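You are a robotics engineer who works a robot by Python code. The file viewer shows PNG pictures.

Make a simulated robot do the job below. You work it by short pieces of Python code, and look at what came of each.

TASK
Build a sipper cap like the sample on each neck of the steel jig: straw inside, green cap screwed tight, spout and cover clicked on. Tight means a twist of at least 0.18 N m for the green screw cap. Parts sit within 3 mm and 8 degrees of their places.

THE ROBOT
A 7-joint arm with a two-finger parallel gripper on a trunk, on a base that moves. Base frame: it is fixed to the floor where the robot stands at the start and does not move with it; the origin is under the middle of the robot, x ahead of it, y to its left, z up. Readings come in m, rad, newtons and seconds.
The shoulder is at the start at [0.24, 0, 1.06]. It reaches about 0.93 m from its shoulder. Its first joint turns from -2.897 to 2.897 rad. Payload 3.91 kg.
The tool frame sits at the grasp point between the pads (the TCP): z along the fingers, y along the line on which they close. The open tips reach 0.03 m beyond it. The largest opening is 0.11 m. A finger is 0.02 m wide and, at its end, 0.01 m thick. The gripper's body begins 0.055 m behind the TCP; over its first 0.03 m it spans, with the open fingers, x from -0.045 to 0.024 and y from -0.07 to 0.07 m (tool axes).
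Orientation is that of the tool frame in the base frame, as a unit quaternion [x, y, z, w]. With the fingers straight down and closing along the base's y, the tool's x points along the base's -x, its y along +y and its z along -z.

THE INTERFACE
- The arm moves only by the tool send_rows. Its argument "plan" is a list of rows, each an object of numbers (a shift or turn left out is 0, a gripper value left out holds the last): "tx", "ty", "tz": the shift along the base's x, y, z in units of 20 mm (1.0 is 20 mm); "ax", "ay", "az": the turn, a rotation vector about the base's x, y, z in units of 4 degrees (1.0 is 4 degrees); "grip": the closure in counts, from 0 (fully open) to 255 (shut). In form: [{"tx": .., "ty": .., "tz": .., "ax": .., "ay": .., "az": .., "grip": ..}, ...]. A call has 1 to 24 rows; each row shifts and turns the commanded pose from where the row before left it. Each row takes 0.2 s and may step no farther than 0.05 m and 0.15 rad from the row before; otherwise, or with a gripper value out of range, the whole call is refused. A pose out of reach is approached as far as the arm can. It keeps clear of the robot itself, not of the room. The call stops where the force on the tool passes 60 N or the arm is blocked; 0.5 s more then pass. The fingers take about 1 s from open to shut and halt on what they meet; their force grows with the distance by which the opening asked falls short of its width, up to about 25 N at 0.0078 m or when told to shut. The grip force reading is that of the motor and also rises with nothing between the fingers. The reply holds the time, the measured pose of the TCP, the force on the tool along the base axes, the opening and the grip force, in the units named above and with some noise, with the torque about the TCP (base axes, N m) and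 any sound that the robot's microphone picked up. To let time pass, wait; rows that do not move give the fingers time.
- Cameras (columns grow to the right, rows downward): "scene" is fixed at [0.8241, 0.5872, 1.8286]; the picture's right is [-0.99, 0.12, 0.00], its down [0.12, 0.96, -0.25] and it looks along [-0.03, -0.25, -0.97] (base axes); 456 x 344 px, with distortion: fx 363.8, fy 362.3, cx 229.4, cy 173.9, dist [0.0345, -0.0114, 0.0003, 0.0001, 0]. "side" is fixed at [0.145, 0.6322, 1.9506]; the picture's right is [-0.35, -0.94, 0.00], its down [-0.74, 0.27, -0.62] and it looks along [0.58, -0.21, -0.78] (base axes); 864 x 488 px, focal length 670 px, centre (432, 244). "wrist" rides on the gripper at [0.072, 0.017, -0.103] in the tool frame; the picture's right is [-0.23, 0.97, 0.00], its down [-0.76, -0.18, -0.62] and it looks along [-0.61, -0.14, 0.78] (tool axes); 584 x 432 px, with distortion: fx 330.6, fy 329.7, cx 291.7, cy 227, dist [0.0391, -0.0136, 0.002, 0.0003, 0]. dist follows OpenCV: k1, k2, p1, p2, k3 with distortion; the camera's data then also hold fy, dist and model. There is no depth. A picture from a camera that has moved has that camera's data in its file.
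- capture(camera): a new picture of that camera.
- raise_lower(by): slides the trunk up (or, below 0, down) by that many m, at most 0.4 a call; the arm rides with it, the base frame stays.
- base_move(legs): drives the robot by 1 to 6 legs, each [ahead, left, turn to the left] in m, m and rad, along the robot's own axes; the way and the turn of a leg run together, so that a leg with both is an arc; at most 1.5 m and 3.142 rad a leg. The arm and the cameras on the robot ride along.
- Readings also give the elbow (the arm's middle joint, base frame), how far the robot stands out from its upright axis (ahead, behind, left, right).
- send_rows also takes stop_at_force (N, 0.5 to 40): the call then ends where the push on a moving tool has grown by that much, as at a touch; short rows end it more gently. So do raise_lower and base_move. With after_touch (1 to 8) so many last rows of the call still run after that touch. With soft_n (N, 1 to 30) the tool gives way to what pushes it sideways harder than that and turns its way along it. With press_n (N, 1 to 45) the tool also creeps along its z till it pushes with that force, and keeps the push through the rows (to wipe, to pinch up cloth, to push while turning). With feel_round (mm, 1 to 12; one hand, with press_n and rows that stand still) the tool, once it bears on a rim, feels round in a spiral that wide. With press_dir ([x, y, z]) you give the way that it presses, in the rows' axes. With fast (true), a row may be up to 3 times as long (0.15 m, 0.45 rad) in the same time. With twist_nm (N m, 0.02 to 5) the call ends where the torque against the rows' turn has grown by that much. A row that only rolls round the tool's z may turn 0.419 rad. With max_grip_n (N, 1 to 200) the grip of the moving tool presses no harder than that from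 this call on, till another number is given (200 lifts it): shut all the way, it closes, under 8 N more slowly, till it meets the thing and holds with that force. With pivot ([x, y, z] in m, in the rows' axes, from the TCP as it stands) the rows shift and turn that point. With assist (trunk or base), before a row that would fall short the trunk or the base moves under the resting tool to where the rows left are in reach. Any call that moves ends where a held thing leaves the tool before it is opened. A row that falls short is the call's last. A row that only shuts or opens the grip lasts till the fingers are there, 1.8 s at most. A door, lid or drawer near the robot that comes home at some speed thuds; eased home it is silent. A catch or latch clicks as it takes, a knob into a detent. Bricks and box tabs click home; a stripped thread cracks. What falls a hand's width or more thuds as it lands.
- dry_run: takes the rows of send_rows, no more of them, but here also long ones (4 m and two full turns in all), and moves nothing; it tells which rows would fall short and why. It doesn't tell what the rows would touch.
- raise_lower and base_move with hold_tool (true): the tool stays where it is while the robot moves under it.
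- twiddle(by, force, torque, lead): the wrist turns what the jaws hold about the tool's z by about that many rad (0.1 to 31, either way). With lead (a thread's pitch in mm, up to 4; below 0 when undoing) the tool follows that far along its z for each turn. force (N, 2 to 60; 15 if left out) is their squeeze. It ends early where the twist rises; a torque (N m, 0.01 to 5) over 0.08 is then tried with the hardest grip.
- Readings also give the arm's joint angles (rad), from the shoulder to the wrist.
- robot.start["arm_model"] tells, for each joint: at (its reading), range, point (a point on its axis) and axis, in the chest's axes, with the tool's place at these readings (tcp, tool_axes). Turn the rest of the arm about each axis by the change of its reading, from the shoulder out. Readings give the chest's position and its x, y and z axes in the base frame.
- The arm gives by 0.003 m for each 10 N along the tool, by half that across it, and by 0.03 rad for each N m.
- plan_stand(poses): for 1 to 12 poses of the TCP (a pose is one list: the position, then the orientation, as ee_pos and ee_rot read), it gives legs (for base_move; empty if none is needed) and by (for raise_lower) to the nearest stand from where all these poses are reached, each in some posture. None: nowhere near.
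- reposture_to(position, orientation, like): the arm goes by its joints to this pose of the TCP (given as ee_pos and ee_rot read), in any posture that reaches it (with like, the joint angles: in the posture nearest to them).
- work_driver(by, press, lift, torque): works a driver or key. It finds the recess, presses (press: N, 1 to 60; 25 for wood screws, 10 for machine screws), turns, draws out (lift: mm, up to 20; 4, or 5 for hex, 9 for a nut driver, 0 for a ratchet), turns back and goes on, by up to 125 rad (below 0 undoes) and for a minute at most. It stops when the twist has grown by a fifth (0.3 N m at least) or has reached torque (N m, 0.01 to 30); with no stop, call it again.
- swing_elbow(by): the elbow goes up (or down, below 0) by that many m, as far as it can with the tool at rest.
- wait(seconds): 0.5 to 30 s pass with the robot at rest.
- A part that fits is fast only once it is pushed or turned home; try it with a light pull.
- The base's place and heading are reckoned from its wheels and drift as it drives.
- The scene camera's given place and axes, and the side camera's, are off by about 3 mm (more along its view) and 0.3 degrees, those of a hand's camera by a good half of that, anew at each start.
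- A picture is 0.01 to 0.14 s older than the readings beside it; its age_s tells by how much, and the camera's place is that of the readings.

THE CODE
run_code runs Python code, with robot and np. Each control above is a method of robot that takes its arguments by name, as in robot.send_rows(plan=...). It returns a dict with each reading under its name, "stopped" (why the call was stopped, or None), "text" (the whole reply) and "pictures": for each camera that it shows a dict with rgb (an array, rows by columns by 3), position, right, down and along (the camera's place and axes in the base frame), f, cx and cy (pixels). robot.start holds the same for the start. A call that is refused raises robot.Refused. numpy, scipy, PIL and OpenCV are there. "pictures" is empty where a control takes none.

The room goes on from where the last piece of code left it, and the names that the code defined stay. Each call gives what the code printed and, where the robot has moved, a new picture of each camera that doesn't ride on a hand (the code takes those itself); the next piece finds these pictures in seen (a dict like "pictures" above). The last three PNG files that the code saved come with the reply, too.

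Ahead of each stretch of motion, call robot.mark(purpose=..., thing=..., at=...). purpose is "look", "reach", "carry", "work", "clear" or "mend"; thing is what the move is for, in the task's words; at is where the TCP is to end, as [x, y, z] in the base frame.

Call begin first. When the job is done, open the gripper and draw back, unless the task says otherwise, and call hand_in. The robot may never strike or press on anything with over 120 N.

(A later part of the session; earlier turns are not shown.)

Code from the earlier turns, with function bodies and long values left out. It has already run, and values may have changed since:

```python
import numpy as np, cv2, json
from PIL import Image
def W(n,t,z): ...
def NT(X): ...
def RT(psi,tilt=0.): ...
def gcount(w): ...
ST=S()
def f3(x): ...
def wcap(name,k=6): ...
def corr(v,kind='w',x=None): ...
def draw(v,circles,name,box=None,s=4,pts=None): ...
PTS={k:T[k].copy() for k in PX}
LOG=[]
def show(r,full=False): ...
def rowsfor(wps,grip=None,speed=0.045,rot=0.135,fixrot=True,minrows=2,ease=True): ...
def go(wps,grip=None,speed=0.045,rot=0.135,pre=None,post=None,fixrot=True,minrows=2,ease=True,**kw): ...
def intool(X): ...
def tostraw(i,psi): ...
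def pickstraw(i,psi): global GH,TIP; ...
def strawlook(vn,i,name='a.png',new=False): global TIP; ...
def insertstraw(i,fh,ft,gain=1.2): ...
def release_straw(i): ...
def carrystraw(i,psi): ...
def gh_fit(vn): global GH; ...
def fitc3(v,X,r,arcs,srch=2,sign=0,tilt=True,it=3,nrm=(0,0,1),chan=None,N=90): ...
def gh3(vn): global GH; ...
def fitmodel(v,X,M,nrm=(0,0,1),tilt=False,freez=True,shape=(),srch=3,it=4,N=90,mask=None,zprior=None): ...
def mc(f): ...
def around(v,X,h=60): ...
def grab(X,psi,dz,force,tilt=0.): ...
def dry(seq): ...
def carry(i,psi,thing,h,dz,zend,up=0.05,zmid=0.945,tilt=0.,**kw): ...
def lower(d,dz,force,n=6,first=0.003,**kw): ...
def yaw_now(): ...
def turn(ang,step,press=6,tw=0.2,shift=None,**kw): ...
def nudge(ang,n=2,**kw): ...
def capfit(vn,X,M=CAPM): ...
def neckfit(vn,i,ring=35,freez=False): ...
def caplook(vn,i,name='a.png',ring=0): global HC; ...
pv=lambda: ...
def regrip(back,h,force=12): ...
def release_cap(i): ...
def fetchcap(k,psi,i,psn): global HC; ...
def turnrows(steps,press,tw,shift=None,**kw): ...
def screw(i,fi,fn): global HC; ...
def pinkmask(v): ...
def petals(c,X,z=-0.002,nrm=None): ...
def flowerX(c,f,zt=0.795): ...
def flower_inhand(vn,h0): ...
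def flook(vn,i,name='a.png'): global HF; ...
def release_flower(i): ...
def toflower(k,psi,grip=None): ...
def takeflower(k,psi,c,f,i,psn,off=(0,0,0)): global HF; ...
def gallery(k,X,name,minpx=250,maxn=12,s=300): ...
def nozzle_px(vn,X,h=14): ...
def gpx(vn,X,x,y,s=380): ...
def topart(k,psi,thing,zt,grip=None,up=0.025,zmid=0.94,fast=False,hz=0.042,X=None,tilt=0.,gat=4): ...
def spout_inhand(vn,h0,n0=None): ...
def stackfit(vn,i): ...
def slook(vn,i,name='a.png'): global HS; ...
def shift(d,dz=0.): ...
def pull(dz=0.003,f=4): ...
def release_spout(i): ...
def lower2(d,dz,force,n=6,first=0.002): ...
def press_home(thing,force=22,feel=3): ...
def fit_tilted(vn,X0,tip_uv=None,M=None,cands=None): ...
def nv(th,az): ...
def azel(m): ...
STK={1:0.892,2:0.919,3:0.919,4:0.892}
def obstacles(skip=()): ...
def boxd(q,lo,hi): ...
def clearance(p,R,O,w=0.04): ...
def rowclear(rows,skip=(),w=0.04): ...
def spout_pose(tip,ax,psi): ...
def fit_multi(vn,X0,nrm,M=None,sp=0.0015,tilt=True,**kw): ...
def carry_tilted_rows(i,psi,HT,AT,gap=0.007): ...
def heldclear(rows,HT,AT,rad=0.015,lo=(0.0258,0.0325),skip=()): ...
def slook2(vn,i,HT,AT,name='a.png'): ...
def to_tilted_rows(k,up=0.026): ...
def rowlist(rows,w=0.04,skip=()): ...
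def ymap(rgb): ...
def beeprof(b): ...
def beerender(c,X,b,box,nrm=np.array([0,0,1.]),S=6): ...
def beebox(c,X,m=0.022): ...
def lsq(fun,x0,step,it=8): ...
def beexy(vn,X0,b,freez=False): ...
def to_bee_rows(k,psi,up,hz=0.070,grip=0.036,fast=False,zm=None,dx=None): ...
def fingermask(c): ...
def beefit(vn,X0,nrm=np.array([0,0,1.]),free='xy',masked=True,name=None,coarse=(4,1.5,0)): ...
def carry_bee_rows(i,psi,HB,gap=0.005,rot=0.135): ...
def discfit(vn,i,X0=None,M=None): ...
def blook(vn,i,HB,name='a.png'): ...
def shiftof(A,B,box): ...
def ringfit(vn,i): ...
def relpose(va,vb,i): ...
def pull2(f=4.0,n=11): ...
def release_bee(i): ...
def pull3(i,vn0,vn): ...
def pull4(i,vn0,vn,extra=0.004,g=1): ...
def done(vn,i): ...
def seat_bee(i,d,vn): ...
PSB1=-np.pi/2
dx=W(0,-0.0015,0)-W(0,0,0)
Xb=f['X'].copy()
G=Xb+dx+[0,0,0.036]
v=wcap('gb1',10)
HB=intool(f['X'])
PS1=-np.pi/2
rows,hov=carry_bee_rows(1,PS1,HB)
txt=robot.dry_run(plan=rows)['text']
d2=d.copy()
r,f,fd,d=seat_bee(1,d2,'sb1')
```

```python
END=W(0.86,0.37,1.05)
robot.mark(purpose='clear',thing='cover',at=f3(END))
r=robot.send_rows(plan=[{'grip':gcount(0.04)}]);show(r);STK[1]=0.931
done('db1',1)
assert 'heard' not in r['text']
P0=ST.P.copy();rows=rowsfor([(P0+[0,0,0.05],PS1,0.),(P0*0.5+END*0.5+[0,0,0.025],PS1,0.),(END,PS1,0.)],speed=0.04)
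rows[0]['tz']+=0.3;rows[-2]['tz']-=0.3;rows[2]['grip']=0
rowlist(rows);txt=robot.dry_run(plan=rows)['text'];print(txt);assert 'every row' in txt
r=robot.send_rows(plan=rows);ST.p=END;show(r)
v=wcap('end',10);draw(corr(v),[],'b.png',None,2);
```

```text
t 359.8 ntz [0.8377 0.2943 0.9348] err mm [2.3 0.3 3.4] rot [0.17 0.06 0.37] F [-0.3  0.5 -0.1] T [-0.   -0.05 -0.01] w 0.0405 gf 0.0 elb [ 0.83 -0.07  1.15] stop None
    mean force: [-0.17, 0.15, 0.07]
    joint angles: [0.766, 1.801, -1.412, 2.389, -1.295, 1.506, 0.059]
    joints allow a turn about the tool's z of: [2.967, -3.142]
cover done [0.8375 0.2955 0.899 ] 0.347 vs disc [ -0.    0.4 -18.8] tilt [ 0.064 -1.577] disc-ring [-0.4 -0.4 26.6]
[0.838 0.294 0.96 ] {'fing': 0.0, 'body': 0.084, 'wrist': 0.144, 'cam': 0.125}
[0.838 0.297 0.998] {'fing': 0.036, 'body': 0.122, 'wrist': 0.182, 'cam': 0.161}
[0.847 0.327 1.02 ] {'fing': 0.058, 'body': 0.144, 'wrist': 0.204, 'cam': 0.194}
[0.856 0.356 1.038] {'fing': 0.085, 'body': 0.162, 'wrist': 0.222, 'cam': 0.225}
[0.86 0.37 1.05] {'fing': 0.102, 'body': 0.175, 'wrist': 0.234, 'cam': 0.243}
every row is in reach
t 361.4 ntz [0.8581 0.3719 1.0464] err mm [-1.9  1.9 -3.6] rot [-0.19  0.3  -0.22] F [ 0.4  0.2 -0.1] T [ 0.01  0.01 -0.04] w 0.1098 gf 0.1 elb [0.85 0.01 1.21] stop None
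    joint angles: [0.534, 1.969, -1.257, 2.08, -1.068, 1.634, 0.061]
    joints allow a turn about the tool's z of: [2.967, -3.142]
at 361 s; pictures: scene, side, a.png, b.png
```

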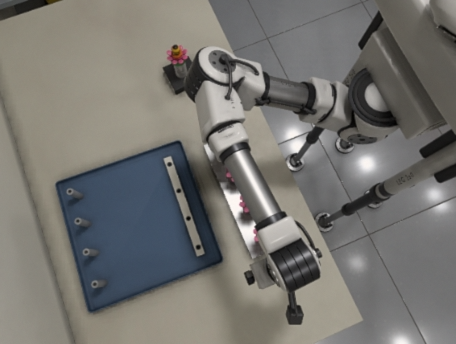

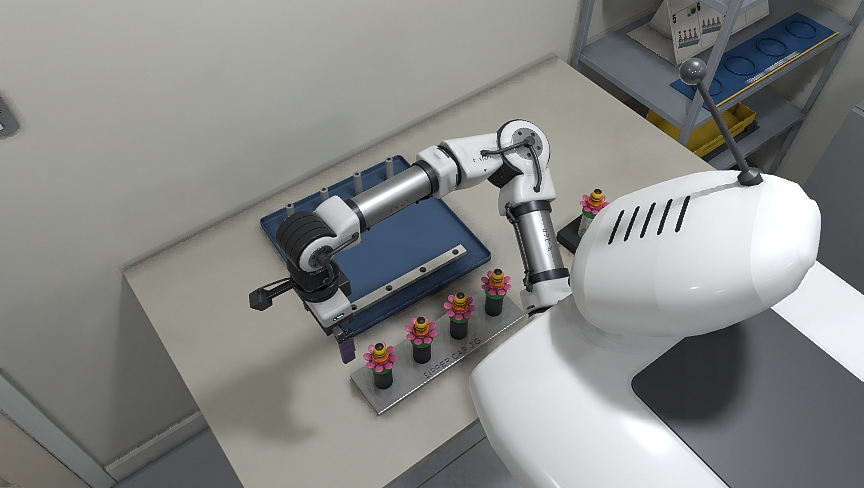

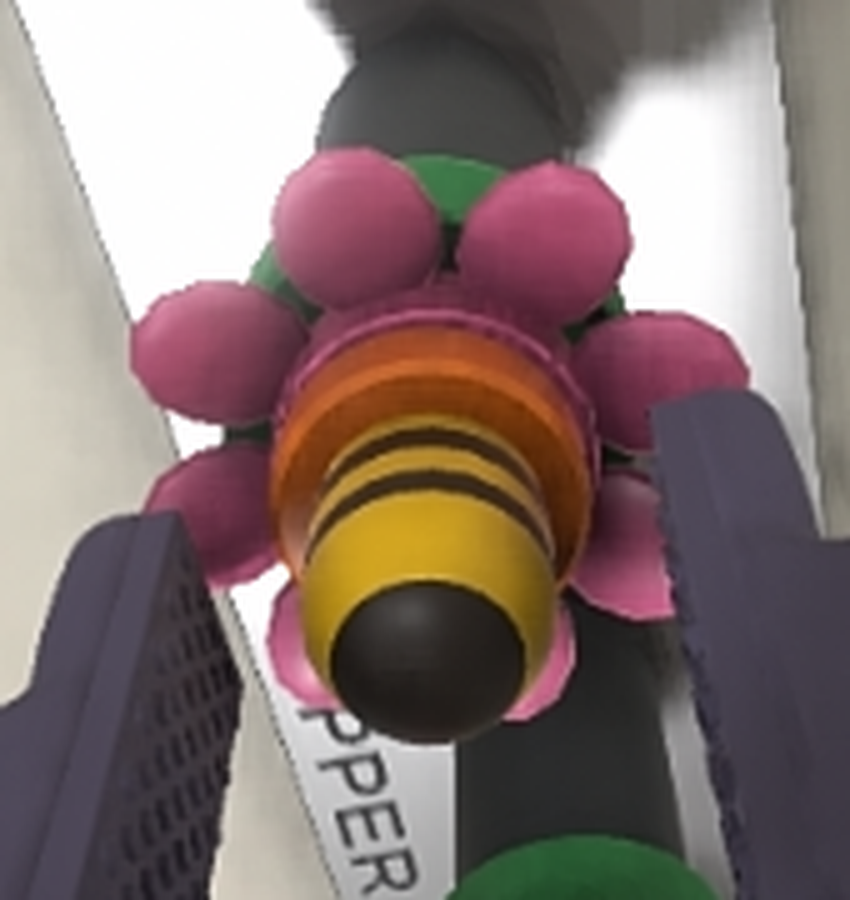

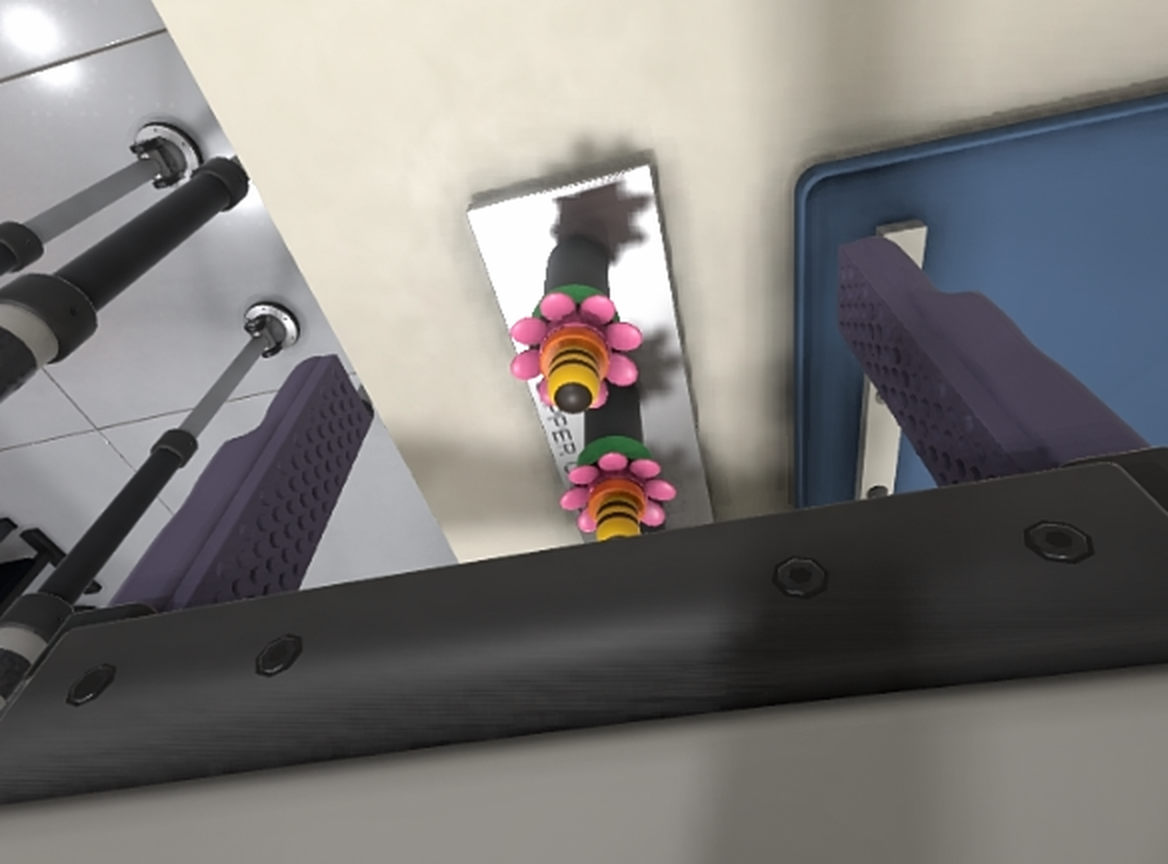

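```python
ims=[np.asarray(robot.capture(camera='side')['pictures']['side']['rgb']).astype(np.float32) for _ in range(10)];S=np.clip(np.mean(ims,0),0,255).astype(np.uint8)
cr=[Image.fromarray(S).crop((x-26,y-30,x+26,y+42)).resize((312,432),Image.LANCZOS) for x,y in[(380,354),(421,329),(460,305),(497,281),(596,202)]]
Image.fromarray(np.hstack([np.array(c) for c in cr])).save('a.png')
s0=np.asarray(robot.start['pictures']['scene']['rgb']);s1=np.asarray(robot.capture(camera='scene')['pictures']['scene']['rgb'])
Image.fromarray(np.hstack([s0,s1])).resize((1824,688),Image.LANCZOS).save('b.png')
seen_t=set()
for rr,_ in LOG:
    if rr['t'] in seen_t: continue
    seen_t.add(rr['t']);h=[l for l in rr['text'].split('\n') if l.startswith('heard')]
    if h: print(rr['t'],'t=%.3f'%NT(rr['ee_pos'])[1],h)
```

```text
229.8 t=0.114 ['heard: snap']
241.9 t=0.206 ['heard: snap']
261.1 t=0.294 ['heard: snap']
273.5 t=0.026 ['heard: snap']
284.9 t=0.026 ['heard: snap']
287.2 t=0.026 ['heard: pop']
300.6 t=0.025 ['heard: snap']
313.3 t=0.115 ['heard: snap']
316.0 t=0.114 ['heard: pop']
318.0 t=0.115 ['heard: snap']
320.1 t=0.114 ['heard: pop']
324.7 t=0.115 ['heard: snap']
326.8 t=0.117 ['heard: pop']
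328.6 t=0.115 ['heard: snap']
333.1 t=0.116 ['heard: pop']
334.5 t=0.116 ['heard: snap']
346.6 t=0.204 ['heard: snap']
358.6 t=0.294 ['heard: snap']
at 361 s; pictures: a.png, b.png
```

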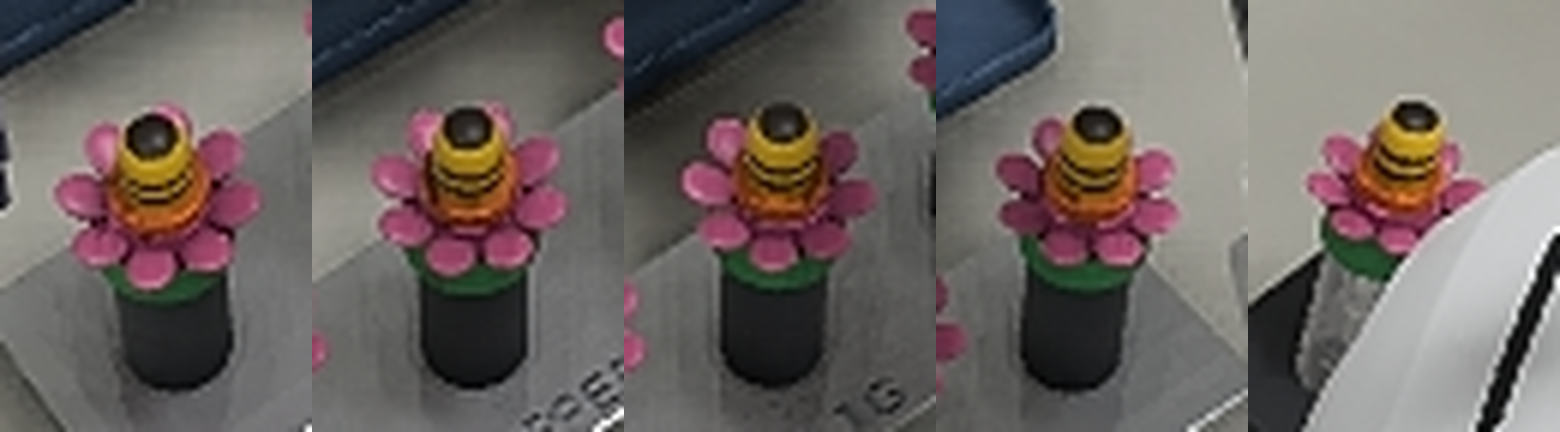

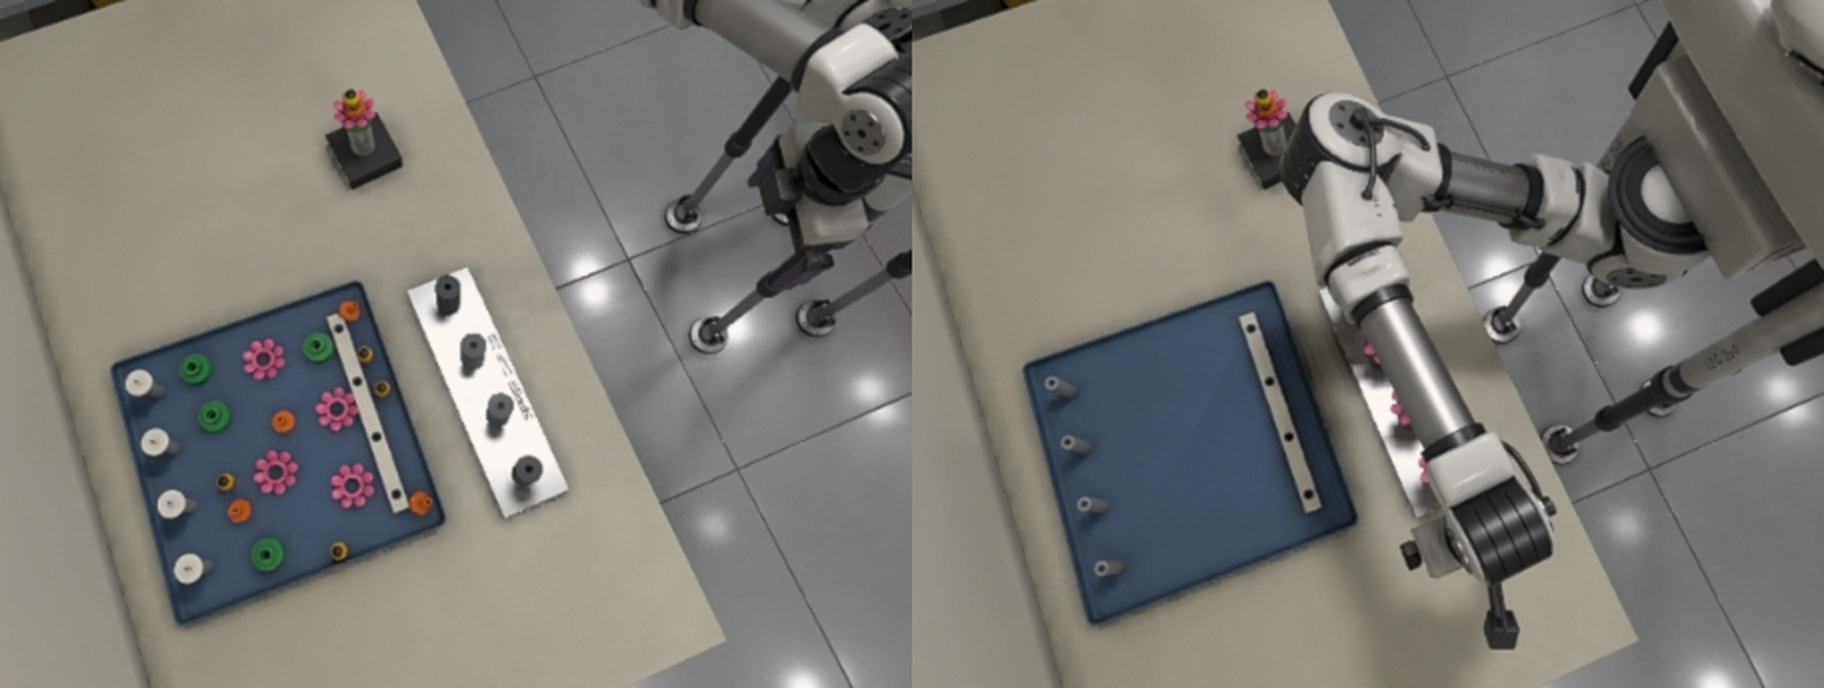

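Request:
hand_in()

```text
Handed in.
```

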